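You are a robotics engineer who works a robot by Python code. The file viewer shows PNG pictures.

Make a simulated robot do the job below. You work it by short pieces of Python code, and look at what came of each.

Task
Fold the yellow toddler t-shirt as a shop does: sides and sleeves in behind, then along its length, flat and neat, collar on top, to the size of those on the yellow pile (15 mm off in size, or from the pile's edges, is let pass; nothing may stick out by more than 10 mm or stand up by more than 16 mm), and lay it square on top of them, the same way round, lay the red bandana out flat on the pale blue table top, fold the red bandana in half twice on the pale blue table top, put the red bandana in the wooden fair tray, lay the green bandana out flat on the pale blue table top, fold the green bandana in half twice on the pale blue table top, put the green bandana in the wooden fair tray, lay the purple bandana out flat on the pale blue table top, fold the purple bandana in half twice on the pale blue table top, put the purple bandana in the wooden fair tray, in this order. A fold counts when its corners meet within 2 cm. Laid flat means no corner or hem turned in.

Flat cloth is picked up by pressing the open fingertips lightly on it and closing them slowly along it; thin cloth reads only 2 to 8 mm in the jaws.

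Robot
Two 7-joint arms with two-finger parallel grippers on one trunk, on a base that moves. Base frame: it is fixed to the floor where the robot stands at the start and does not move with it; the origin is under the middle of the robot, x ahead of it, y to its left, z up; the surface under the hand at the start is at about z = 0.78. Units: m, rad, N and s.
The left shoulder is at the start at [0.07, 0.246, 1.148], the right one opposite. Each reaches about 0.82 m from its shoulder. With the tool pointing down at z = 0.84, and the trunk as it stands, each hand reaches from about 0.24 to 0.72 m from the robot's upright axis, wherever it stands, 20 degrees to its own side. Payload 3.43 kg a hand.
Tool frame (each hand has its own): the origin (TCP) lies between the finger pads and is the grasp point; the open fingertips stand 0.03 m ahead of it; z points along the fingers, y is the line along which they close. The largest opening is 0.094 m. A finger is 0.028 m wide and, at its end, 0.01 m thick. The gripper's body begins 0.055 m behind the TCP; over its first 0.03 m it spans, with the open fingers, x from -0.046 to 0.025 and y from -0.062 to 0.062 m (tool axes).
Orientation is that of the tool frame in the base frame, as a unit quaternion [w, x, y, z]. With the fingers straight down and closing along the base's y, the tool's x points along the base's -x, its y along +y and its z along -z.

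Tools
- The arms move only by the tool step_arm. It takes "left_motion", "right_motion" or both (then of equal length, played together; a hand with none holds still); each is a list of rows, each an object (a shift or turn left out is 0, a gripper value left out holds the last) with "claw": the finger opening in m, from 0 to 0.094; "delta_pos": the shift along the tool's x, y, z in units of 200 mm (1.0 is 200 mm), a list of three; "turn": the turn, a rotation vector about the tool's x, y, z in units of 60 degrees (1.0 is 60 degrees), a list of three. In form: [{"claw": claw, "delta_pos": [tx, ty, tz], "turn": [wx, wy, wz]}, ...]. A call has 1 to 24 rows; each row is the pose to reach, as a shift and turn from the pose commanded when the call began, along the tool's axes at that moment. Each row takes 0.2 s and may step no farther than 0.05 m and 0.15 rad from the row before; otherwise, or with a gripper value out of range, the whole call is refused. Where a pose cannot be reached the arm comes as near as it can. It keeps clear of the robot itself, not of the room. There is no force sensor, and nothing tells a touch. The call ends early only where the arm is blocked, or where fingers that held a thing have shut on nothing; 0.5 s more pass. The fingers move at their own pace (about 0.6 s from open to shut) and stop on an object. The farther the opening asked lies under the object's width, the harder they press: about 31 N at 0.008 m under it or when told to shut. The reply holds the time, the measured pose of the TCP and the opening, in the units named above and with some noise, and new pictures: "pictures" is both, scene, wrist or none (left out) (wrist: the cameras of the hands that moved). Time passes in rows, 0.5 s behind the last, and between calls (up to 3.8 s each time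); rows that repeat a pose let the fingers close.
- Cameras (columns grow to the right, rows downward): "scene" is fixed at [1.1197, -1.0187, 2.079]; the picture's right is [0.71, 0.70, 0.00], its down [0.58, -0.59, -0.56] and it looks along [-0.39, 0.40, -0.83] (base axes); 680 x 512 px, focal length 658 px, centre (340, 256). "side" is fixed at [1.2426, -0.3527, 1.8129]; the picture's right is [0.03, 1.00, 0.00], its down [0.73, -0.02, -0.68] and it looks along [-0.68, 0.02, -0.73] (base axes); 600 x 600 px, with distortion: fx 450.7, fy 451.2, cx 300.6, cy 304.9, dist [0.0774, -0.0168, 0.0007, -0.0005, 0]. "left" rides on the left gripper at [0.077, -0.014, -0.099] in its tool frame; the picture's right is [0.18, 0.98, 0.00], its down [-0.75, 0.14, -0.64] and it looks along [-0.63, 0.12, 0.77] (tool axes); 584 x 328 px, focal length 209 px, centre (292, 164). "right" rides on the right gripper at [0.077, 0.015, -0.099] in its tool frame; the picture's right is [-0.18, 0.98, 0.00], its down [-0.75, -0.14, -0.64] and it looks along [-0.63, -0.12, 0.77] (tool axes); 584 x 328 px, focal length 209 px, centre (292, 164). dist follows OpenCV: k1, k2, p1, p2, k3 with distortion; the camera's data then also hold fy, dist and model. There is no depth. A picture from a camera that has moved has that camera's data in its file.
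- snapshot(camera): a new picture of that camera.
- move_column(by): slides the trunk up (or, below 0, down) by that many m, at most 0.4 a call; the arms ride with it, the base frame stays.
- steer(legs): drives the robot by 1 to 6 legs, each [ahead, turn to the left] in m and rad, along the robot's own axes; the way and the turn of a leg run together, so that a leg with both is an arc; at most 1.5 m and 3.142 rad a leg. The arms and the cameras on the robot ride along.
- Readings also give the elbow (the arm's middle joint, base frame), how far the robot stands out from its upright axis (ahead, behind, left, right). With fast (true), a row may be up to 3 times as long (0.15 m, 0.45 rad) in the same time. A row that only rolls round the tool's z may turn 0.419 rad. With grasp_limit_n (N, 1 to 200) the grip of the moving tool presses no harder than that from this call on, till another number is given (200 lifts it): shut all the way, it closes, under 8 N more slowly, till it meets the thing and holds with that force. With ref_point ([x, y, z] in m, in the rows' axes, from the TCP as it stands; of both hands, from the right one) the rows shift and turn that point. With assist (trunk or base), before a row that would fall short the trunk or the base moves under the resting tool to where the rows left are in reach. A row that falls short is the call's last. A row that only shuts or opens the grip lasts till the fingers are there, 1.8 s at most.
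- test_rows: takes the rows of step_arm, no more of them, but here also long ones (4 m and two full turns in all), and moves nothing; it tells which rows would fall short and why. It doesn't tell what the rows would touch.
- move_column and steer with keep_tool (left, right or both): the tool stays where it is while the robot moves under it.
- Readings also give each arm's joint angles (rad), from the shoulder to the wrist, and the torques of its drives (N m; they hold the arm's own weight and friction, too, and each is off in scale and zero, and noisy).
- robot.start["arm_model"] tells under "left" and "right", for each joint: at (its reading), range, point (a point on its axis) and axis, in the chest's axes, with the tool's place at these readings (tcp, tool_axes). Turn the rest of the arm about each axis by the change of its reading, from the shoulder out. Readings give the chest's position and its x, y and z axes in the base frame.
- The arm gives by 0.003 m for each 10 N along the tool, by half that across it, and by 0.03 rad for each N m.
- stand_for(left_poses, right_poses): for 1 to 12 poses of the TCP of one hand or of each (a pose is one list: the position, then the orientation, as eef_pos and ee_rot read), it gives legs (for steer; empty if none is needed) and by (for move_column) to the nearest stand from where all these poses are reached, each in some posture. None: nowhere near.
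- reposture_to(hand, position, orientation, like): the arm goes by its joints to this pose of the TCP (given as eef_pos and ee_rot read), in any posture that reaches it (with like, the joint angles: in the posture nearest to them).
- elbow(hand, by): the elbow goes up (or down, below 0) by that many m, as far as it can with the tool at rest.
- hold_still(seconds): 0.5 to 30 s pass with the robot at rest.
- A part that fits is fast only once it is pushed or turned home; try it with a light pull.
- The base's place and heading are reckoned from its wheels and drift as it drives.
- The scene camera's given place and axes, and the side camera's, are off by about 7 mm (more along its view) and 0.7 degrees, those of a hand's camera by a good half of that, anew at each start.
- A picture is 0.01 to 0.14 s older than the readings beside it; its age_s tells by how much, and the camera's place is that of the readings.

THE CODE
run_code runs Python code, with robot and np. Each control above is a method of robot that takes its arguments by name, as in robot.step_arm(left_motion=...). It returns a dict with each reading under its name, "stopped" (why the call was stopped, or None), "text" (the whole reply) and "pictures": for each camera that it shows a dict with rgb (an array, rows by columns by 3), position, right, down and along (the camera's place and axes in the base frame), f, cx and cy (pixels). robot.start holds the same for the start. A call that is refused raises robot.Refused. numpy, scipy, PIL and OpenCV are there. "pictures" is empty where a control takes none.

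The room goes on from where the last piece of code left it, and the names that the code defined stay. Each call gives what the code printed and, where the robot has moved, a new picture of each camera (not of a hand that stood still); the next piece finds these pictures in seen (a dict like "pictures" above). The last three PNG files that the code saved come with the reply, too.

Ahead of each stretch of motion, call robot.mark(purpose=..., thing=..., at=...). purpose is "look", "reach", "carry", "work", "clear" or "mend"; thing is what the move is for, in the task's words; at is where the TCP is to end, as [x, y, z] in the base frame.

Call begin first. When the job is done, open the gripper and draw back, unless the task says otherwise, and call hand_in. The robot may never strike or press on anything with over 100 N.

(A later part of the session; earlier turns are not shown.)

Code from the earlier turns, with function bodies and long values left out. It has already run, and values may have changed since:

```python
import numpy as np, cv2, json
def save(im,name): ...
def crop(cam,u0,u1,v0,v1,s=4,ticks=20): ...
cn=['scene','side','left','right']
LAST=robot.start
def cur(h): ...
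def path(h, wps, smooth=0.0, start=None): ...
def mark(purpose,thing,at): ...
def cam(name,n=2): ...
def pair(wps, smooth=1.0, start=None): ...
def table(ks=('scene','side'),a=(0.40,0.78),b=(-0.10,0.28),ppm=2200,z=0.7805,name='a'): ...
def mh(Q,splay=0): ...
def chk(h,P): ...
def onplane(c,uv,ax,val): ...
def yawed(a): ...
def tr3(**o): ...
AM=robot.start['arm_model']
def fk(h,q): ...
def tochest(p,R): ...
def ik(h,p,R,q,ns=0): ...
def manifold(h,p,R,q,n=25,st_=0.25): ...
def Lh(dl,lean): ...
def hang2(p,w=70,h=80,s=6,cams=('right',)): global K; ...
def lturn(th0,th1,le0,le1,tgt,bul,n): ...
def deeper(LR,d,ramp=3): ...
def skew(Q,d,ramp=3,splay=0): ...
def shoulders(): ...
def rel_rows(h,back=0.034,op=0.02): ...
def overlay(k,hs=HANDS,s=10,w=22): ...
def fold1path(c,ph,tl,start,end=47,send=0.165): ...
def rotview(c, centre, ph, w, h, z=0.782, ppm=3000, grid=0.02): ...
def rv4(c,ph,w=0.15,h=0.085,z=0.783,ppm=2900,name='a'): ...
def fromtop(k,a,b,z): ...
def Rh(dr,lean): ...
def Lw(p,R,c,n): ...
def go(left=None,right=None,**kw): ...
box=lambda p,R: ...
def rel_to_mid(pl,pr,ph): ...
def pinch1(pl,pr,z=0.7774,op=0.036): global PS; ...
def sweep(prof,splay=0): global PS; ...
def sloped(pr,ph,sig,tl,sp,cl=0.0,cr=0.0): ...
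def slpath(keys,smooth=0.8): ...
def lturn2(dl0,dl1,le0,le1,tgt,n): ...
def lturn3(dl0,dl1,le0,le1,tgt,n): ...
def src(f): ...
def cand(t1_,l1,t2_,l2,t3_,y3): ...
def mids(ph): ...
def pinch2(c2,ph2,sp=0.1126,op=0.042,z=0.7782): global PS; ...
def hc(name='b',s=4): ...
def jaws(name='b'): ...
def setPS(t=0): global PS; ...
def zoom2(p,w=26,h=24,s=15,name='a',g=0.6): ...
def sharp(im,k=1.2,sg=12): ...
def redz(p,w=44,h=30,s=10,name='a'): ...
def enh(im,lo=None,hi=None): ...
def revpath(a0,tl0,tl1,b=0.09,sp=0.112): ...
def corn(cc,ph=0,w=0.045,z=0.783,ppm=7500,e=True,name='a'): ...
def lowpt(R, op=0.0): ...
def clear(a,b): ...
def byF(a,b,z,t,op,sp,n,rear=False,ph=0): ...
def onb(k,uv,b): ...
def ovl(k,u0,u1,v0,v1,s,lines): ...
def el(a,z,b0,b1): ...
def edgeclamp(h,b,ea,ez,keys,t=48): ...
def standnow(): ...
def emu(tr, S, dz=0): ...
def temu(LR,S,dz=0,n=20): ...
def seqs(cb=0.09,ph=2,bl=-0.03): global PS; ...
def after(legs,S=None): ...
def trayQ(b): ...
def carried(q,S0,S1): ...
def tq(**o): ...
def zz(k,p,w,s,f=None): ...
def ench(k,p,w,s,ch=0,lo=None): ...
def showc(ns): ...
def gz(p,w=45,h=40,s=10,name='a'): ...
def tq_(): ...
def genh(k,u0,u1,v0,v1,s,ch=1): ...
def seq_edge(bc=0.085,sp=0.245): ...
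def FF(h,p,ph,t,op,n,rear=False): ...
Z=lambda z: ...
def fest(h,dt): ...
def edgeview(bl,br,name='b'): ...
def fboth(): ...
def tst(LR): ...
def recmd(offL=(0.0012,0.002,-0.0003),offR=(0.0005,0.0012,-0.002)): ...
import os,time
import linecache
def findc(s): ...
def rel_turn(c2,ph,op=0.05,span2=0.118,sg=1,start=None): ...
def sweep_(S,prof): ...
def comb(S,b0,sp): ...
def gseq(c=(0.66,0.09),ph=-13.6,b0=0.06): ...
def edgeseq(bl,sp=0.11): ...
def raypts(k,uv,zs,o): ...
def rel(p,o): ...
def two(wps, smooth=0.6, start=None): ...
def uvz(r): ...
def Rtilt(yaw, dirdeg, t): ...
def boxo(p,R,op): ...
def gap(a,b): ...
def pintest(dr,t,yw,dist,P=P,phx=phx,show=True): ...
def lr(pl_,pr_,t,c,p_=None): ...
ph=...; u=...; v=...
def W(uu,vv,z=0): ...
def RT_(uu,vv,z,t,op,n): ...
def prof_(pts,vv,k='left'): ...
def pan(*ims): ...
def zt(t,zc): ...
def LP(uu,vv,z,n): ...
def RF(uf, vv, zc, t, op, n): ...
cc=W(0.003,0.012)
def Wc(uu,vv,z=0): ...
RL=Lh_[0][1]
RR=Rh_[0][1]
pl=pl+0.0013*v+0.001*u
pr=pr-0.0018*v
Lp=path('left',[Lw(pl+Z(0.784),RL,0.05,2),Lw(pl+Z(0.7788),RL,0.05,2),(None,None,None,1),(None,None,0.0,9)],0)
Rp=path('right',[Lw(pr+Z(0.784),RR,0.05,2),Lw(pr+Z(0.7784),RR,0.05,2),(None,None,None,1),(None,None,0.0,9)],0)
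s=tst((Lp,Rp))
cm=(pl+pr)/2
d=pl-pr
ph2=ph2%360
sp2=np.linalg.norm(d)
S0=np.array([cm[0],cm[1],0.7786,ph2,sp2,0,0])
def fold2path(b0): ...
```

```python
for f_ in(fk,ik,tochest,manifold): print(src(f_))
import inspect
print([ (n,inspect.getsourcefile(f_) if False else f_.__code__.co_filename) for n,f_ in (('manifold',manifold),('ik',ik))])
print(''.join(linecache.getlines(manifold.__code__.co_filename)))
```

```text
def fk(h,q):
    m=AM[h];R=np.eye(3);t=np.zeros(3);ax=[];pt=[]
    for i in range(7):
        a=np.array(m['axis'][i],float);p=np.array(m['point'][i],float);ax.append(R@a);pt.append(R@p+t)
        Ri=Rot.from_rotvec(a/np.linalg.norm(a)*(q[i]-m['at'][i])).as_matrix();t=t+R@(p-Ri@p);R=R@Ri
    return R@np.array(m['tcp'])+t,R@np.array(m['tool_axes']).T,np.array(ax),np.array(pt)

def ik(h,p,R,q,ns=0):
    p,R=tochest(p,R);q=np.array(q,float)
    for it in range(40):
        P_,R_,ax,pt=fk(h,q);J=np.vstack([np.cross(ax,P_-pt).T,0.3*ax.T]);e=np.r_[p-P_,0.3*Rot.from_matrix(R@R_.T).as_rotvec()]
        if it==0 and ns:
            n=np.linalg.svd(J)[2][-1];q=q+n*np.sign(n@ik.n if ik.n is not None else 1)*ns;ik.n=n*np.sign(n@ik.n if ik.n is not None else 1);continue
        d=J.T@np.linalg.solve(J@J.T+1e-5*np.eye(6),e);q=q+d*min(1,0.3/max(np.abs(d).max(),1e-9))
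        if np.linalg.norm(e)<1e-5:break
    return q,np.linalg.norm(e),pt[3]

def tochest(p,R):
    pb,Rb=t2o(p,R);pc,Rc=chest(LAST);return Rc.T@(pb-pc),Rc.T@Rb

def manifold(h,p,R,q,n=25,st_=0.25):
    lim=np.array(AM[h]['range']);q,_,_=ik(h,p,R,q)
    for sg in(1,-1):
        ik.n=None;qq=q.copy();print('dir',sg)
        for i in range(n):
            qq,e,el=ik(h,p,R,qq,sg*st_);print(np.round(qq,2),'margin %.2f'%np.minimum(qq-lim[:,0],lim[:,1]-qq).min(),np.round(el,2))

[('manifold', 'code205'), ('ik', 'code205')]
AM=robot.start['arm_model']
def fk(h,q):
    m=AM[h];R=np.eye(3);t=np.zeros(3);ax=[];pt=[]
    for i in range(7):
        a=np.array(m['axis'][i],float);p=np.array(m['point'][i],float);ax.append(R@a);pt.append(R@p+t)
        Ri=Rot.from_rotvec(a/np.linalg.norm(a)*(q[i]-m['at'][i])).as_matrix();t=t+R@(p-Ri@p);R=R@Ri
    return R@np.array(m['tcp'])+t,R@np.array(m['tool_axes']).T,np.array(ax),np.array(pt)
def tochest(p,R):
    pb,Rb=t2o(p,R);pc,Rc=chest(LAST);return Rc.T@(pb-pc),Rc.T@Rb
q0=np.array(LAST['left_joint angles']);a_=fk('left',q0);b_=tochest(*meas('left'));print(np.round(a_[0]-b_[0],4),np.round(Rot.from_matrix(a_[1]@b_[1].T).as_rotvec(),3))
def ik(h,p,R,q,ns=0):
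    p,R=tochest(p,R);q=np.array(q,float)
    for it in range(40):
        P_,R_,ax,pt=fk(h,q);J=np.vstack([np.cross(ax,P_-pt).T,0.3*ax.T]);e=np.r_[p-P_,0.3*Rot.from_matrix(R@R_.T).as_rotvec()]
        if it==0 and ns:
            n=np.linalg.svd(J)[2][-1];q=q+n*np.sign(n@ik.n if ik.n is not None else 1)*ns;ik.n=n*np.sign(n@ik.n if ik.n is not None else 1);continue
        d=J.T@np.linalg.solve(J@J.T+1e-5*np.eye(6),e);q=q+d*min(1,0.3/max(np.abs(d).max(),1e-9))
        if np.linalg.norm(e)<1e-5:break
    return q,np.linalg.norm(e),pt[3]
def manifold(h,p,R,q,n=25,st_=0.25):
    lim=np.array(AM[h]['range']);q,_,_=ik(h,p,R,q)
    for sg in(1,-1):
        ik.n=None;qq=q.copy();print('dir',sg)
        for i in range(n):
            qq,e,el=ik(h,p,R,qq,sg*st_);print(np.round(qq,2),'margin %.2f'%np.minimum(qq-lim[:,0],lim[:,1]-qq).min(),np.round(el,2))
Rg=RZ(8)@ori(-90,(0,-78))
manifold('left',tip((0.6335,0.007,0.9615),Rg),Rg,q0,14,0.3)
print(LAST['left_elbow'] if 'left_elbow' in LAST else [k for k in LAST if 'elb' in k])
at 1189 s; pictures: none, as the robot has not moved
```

```python
q0=np.array(LAST['left_joint angles']);print(q0)
Qa,Qb=fold2path(0.075);L_,R_=mh(np.vstack([Qa,Qb]),1.0)
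q=q0.copy()
for i,(p,R,c) in enumerate(L_):
    q,e,el_=ik('left',p,R,q)
    if i%2==0:print(i,round(np.vstack([Qa,Qb])[i][3]),np.round(q,2),np.round(el_,2))
manifold('left',*cur('left')[:2],q0,8,0.35)
```

```text
[ 1.775 -0.113  0.545  1.958  1.091  0.628 -1.148]
0 89 [ 1.81 -0.12  0.56  1.98  1.15  0.62 -1.23] [0.35 0.2  0.04]
2 88 [ 1.89 -0.11  0.61  2.03  1.24  0.64 -1.3 ] [0.35 0.2  0.07]
4 87 [ 1.97 -0.1   0.67  2.07  1.34  0.67 -1.4 ] [0.34 0.2  0.09]
6 82 [ 2.04 -0.08  0.73  2.09  1.43  0.71 -1.55] [0.34 0.2  0.11]
8 75 [ 2.08 -0.06  0.79  2.1   1.52  0.75 -1.76] [0.33 0.21 0.12]
10 65 [ 2.12 -0.03  0.8   2.12  1.55  0.77 -1.97] [0.33 0.22 0.13]
12 54 [ 2.14  0.02  0.78  2.16  1.55  0.75 -2.2 ] [0.33 0.23 0.14]
14 42 [ 2.16  0.06  0.75  2.18  1.55  0.74 -2.43] [0.32 0.24 0.14]
16 30 [ 2.17  0.1   0.73  2.2   1.56  0.74 -2.68] [0.32 0.26 0.15]
18 18 [ 2.17  0.14  0.73  2.22  1.59  0.74 -2.93] [0.32 0.27 0.14]
20 6 [ 2.15  0.16  0.73  2.22  1.63  0.76 -3.19] [0.32 0.27 0.14]
22 0 [ 2.13  0.17  0.75  2.24  1.66  0.78 -3.33] [0.33 0.28 0.13]
24 0 [ 2.08  0.18  0.76  2.26  1.7   0.79 -3.34] [0.33 0.28 0.12]
26 0 [ 2.    0.17  0.74  2.24  1.73  0.79 -3.39] [0.34 0.28 0.1 ]
28 0 [ 1.92  0.17  0.73  2.19  1.76  0.79 -3.44] [0.35 0.28 0.08]
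30 0 [ 1.85  0.21  0.74  2.04  1.86  0.92 -3.7 ] [0.35 0.29 0.06]
32 0 [ 1.73  0.2   0.76  1.76  1.97  1.13 -4.02] [0.36 0.29 0.02]
34 0 [ 1.59  0.13  0.76  1.42  2.03  1.36 -4.32] [ 0.36  0.26 -0.02]
36 0 [ 1.44  0.02  0.74  1.06  2.05  1.58 -4.57] [ 0.35  0.23 -0.06]
38 0 [ 1.32 -0.08  0.7   0.77  2.03  1.77 -4.76] [ 0.34  0.2  -0.09]
dir 1
[ 1.66  0.04  0.65  1.95  1.    0.81 -1.32] margin 0.44 [0.36 0.24 0.  ]
[ 1.53  0.19  0.77  1.95  0.87  1.   -1.47] margin 0.57 [ 0.36  0.28 -0.03]
[ 1.39  0.31  0.9   1.95  0.74  1.17 -1.61] margin 0.57 [ 0.35  0.31 -0.07]
[ 1.24  0.41  1.05  1.95  0.6   1.33 -1.76] margin 0.57 [ 0.33  0.34 -0.1 ]
[ 1.07  0.48  1.21  1.95  0.46  1.48 -1.91] margin 0.57 [ 0.3   0.35 -0.14]
[ 0.9   0.52  1.39  1.95  0.32  1.61 -2.06] margin 0.57 [ 0.27  0.37 -0.17]
[ 0.72  0.54  1.56  1.95  0.17  1.74 -2.21] margin 0.57 [ 0.24  0.37 -0.2 ]
[ 0.55  0.52  1.73  1.95  0.02  1.85 -2.37] margin 0.57 [ 0.21  0.37 -0.22]
dir -1
[ 1.86 -0.3   0.45  1.95  1.21  0.43 -1.02] margin 0.11 [0.34 0.15 0.05]
[ 1.95 -0.47  0.38  1.95  1.26  0.24 -0.82] margin -0.07 [0.32 0.11 0.07]
[ 1.99 -0.57  0.34  1.95  1.19  0.13 -0.61] margin -0.17 [0.3  0.08 0.07]
[ 2.01 -0.63  0.32  1.95  1.    0.08 -0.35] margin -0.23 [0.29 0.07 0.07]
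[ 2.02 -0.65  0.31  1.95  0.77  0.06 -0.09] margin -0.25 [0.28 0.06 0.07]
[ 2.03 -0.67  0.31  1.95  0.53  0.05  0.16] margin -0.27 [0.28 0.06 0.07]
[ 2.03 -0.68  0.3   1.95  0.29  0.04  0.42] margin -0.28 [0.28 0.06 0.07]
[ 2.04 -0.69  0.3   1.95  0.05  0.04  0.67] margin -0.29 [0.28 0.06 0.07]
at 1189 s; pictures: none, as the robot has not moved
```

```python
def fold2path(b0,tl=-30,spl=6):
    Qa=pair([((cm[0],cm[1]-0.004,0.805),ph2,sp2,-3,0,2),((cm[0],cm[1]-0.03,0.865),ph2,sp2,tl*0.55,0,4),((cm[0]+0.003,cm[1]-0.06,0.912),ph2-6,sp2,tl,0,4),((0.51,b0,0.922),32,sp2,tl,0,8),((0.455,b0,0.922),0,sp2,-24,0,5),((0.415,b0,0.915),0,sp2,-21,0,2),((0.388,b0,0.892),0,sp2,-20,0,3)],0.8,start=S0)
    Qb=pair([((a,b0,z),0,sp2,t,0,n) for a,z,t,n in[(0.388,0.884,-21,1),(0.42,0.878,-25,2),(0.468,0.861,-31,2),(0.512,0.836,-37,2),(0.544,0.810,-42,2),(0.561,0.7955,-45,2)]],0,start=Qa[-1])
    Q=np.vstack([Qa,Qb]);i=np.arange(len(Q))
    L,_=mh(np.c_[Q,np.interp(i,[0,1,6,10,16,22],[1,1,spl,spl,1,0.5])]);_,R=mh(np.c_[Q,np.interp(i,[0,22],[1,0.5])])
    return Q,L,R,len(Qa)
for tl,spl in((-30,1),(-30,-3),(-30,6),(-36,1),(-36,8)):
    Q,L,R,na=fold2path(0.075,tl,spl)
    q=q0.copy();tr=[]
    for p,Rm,c in L:
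        q,e,el_=ik('left',p,Rm,q);tr.append(q[4:].copy())
    tr=np.array(tr)
    print(tl,spl,'min|q6|',np.abs(tr[:,1]).min().round(2),'end',tr[-1].round(2),chk('left',L),'|',tst((L[:24],R[:24]))[:170])
```

```text
-30 1 min|q6| 0.1 end [ 0.75 -1.71 -0.81] [0.027 0.114] | every row is in reach
-30 -3 min|q6| 0.22 end [ 1.96  1.79 -4.75] [0.027 0.114] | every row is in reach
-30 6 min|q6| 0.01 end [ 0.62 -1.7  -0.77] [0.027 0.12 ] | every row is in reach
-36 1 min|q6| 0.09 end [ 0.63 -1.7  -0.78] [0.027 0.12 ] | every row is in reach
-36 8 min|q6| 0.01 end [ 0.46 -1.7  -0.72] [0.027 0.125] | every row is in reach
at 1189 s; pictures: scene, side
```

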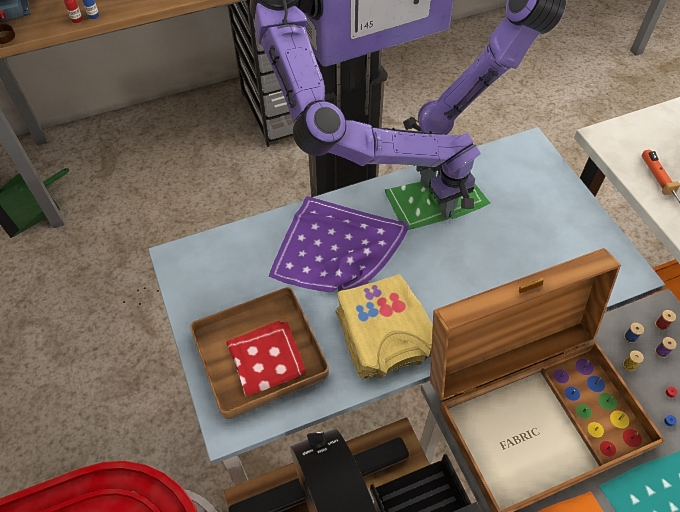

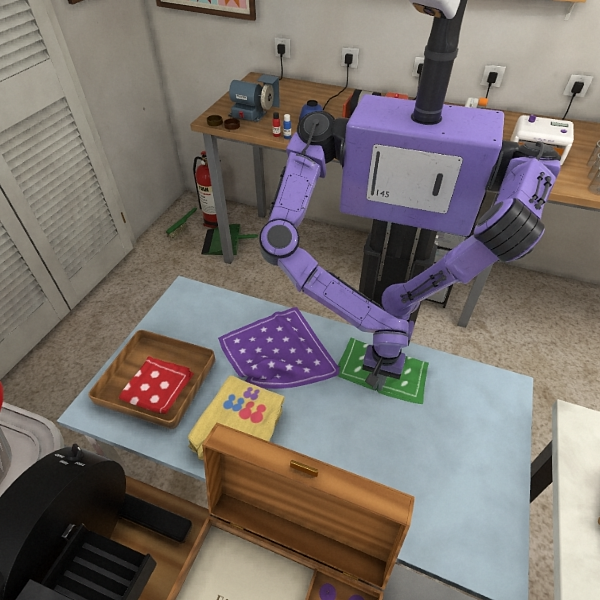

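```python
Q,L,R,na=fold2path(0.075,-30,3);print(na,len(Q),np.round(Q[21:24],3))
s=tst((L[:23],R[:23]));print(s)
if 'every' in s:
    mark('work','green bandana',R[22][0]);go(L[:23],R[:23]);PS=Q[22].copy()
    K={k:cam(k,6) for k in cn}
    print(tst((L[23:],R[23:])))
    gz([0.5,0.0,0.82],w=75,h=55,s=6,name='a')
```

```text
28 39 [[  0.466   0.075   0.922   6.54    0.111 -25.193   0.   ]
 [  0.453   0.075   0.921   1.743   0.111 -23.918   0.   ]
 [  0.435   0.075   0.918   0.14    0.111 -22.519   0.   ]]
every row is in reach
left at [0.4639 0.1312 0.9466] off mm [ 0.8  0.3 -1.9] rot [ 0.008 -0.008  0.006] grip 0.0023 q [ 2.31 -0.22  0.48  2.04  0.16 -0.73 -0.83]
right at [0.4663 0.02   0.946 ] off mm [-0.1  0.2 -2.5] rot [ 0.003 -0.007  0.018] grip 0.0026 q [ 1.59  0.52  1.13  2.05 -0.92 -1.43  0.24]
every row is in reach
at 1195 s; pictures: scene, right, left, side, a.png
```

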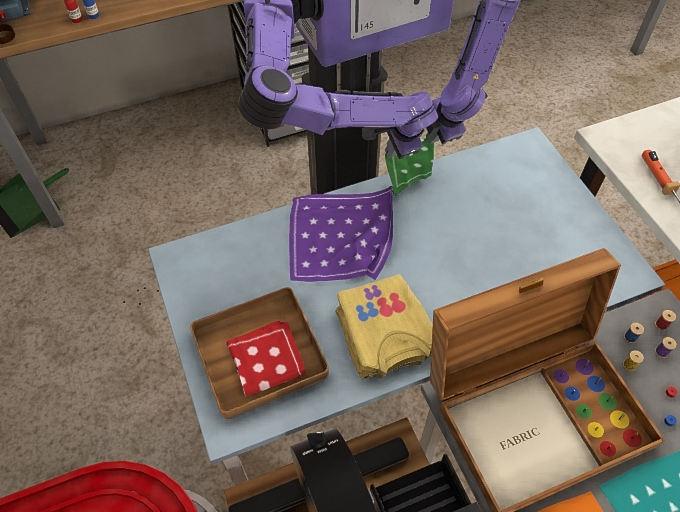

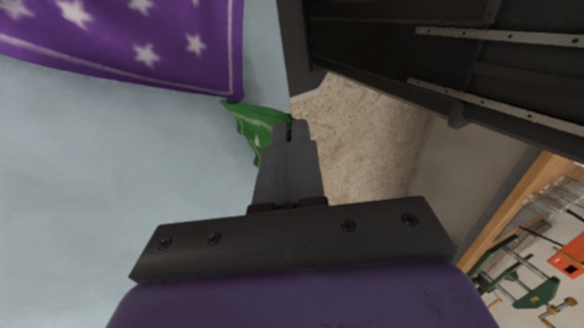

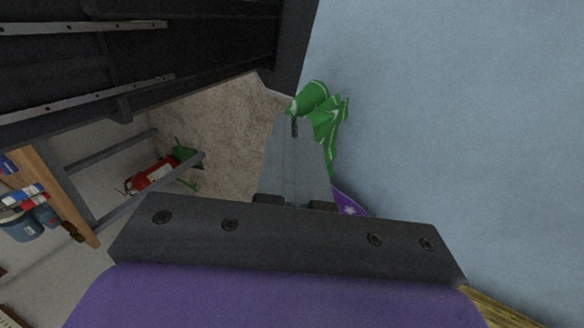

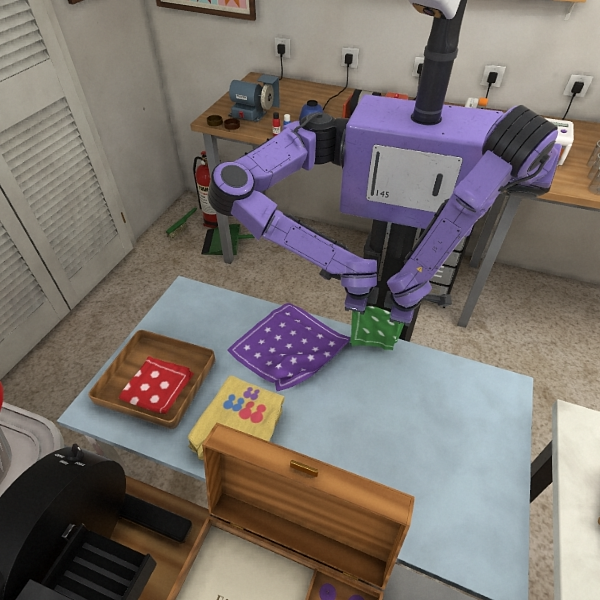

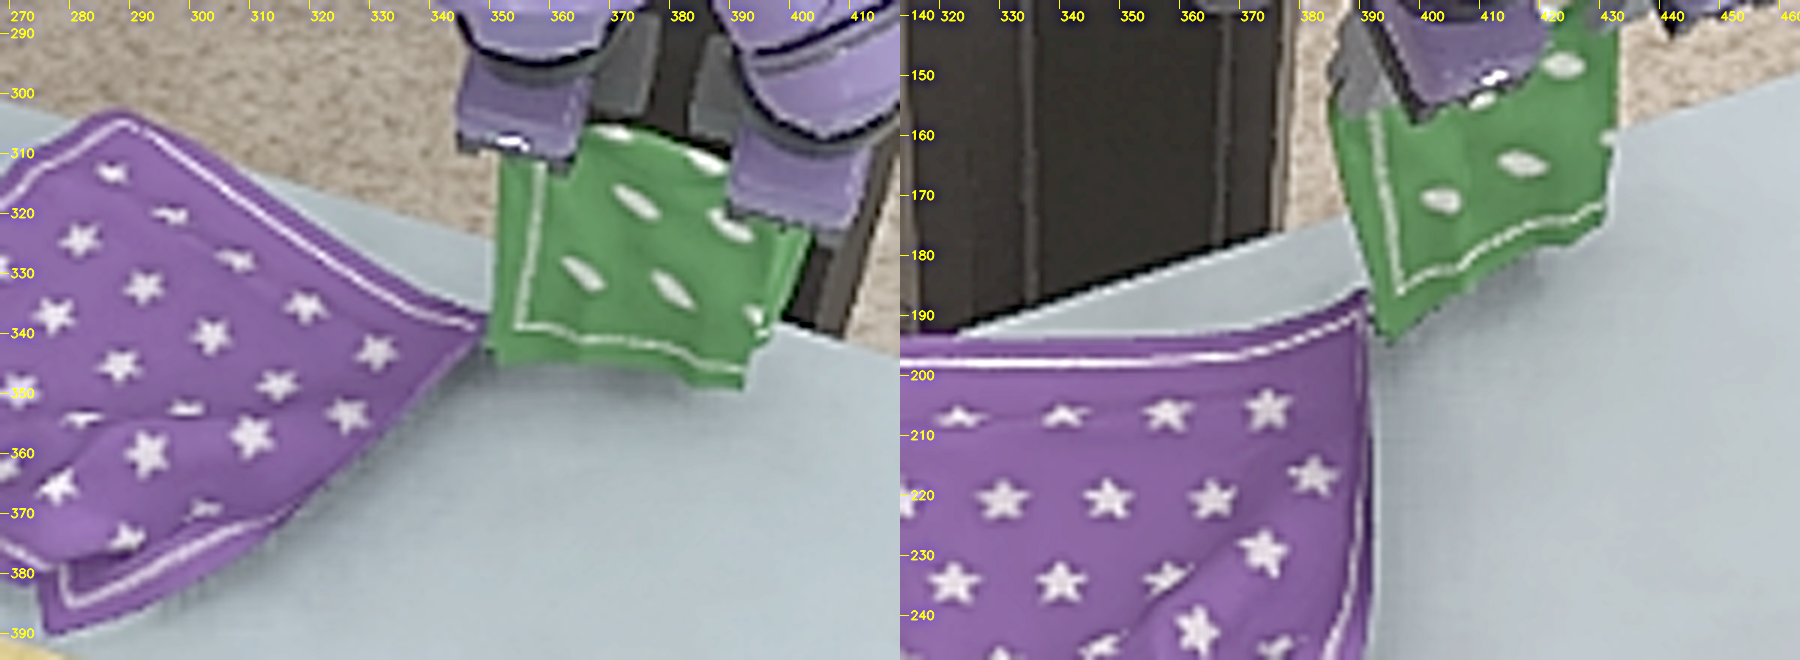

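```python
print('far stripe corner',tq(side=(354.5,338.8),scene=(396.5,186.3)))
print('far tip',tq(side=(351,345),scene=(395,194.5)))
print('far left stripe',tq(side=(392,346),scene=(431,171.5)))
print('purple stripe corner',tq(side=(347.5,339),scene=(390.3,189.5),right=(229,94)))
def comb2(ab,b0=0.075):
    Qa=pair([((ab,b0,0.912),0,sp2,-20,0,4),((ab+0.004,b0-0.003,0.897),0,sp2,-20,0,2),((0.384,b0-0.008,0.884),0,sp2,-21,0,2)],0.5)
    Qb=pair([((a,b0-0.008+k,z),0,sp2,t,0,n) for a,z,t,n,k in[(0.42,0.878,-25,2,0),(0.468,0.861,-31,2,0),(0.512,0.836,-37,2,0),(0.544,0.810,-42,2,0),(0.561,0.7955,-45,2,0)]],0,start=Qa[-1])
    return Qa,Qb
for ab in(0.36,0.35):
    Qa,Qb=comb2(ab);print(ab,tst(mh(np.vstack([Qa,Qb]),0.5))[:200])
save(pan(genh('left',275,375,65,185,8),genh('right',205,315,70,190,8)),'b')
```

```text
far stripe corner (array([0.4875, 0.0259, 0.8232]), [0.2, 0.2])
far tip (array([0.4949, 0.02  , 0.8017]), [0.5, 0.5])
far left stripe (array([0.474 , 0.1285, 0.8224]), [0.4, 0.4])
purple stripe corner (array([0.4831, 0.0104, 0.8125]), [5.5, 1.1, 4.6])
0.36 every row is in reach
0.35 every row is in reach
at 1195 s; pictures: scene, side, b.png
```

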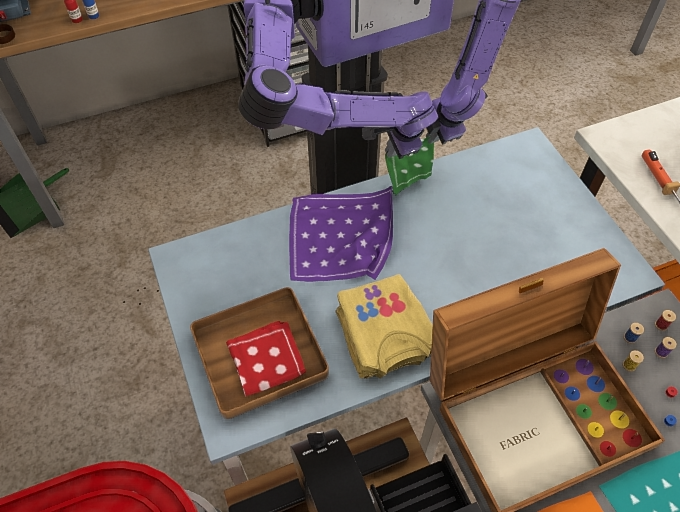

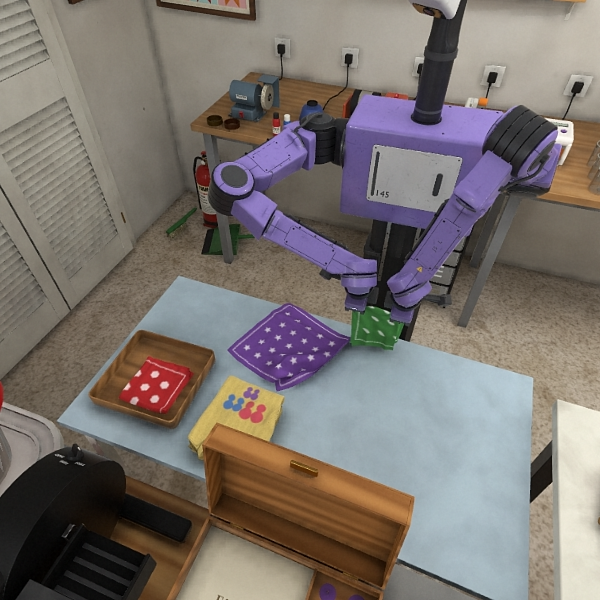

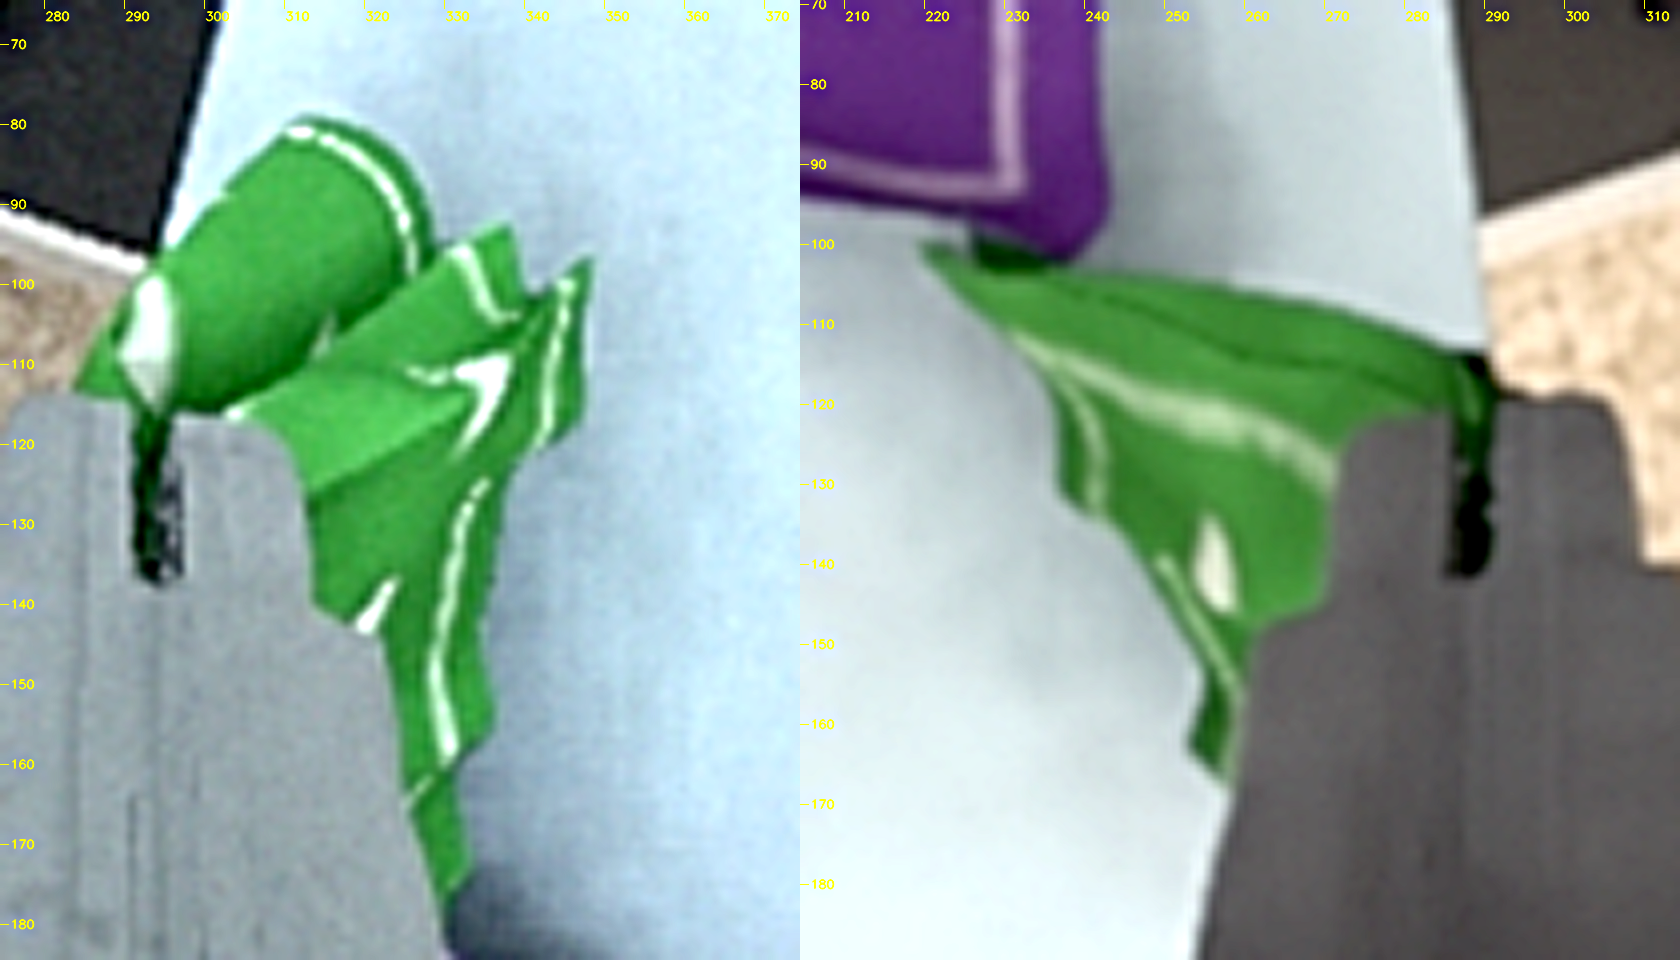

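```python
b0=0.075
Qa=pair([((0.352,b0,0.914),0,sp2,-20,0,5),((0.350,b0,0.895),0,sp2,-20,0,2),((0.366,b0-0.003,0.884),0,sp2,-21,0,2)],0.5)
Qb=pair([((a,b0-0.005,z),0,sp2,t,0,n) for a,z,t,n in[(0.39,0.883,-22,1),(0.42,0.878,-25,2),(0.468,0.861,-31,2),(0.512,0.836,-37,2),(0.544,0.810,-42,2),(0.561,0.7955,-45,2)]],0,start=Qa[-1])
LR=mh(np.vstack([Qa,Qb]),0.5);s=tst(LR);print(s,chk('left',LR[0]))
if 'every' in s:
    mark('work','green bandana',LR[1][-1][0]);go(*LR);PS=Qb[-1].copy()
    K={k:cam(k,8) for k in cn};c3=PS[:2]-np.array([0.06,0])
    rv4(c3,0,w=0.11,h=0.10,z=0.785,ppm=3800,name='c')
```

```text
every row is in reach [0.027 0.052]
left at [0.5843 0.1271 0.8163] off mm [ 2.1  1.6 -0.4] rot [ 0.006 -0.007  0.008] grip 0.0023 q [ 1.35 -0.13  0.6   0.76  0.08 -1.74 -0.55]
right at [0.5832 0.0155 0.8151] off mm [ 0.9  1.1 -1.6] rot [-0.001 -0.008  0.017] grip 0.0026 q [ 1.19  0.14  1.14  0.9  -0.43 -1.85 -0.3 ]
at 1202 s; pictures: scene, right, left, side, c.png
```

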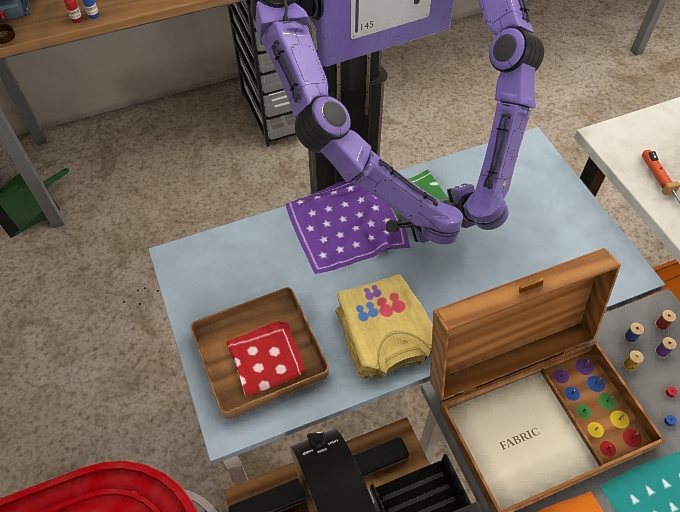

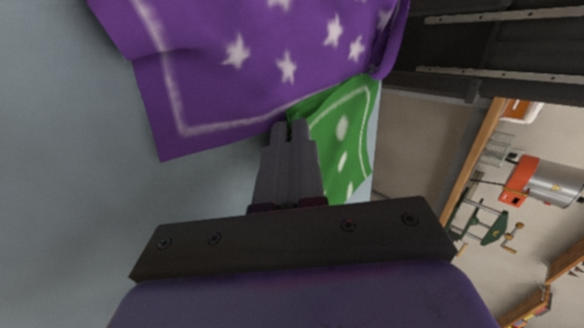

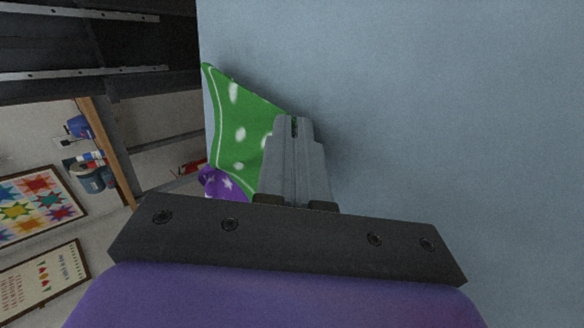

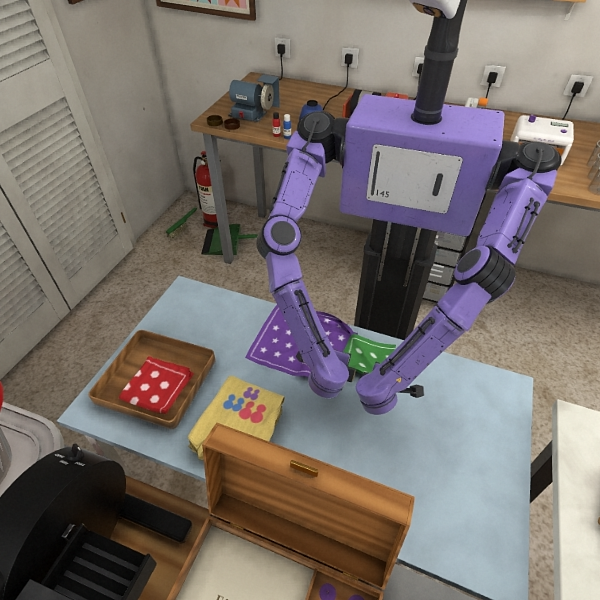

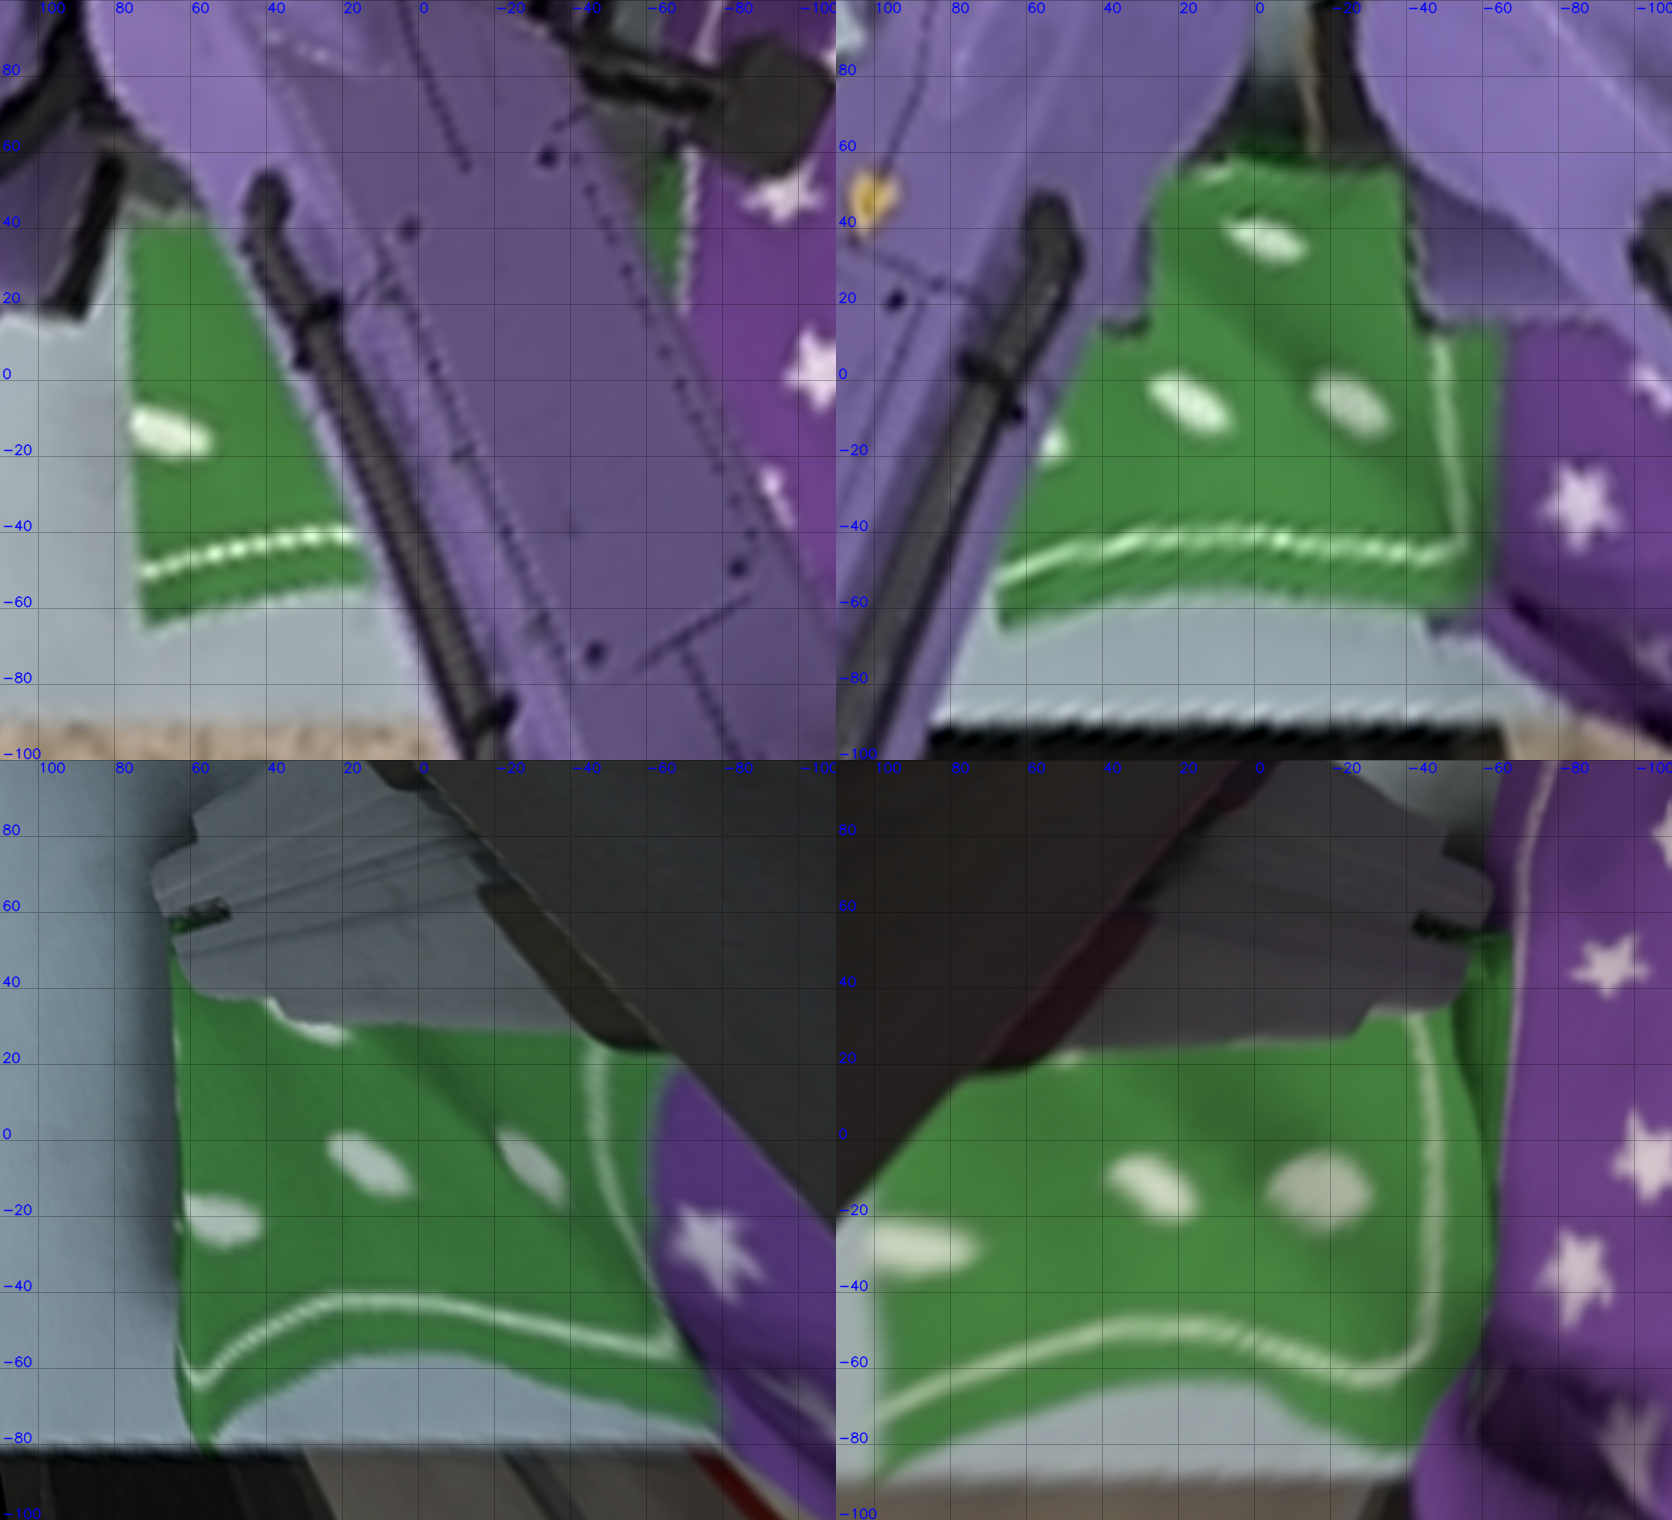

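```python
K={k:cam(k,16) for k in cn}
save(genh('right',280,420,35,135,12),'a');time.sleep(1)
save(pan(genh('left',185,305,50,200,7),sharp(crop(K['side'],330,375,320,365,23,10),1.0,20)),'b')
```

```text
at 1202 s; pictures: a.png, b.png
```

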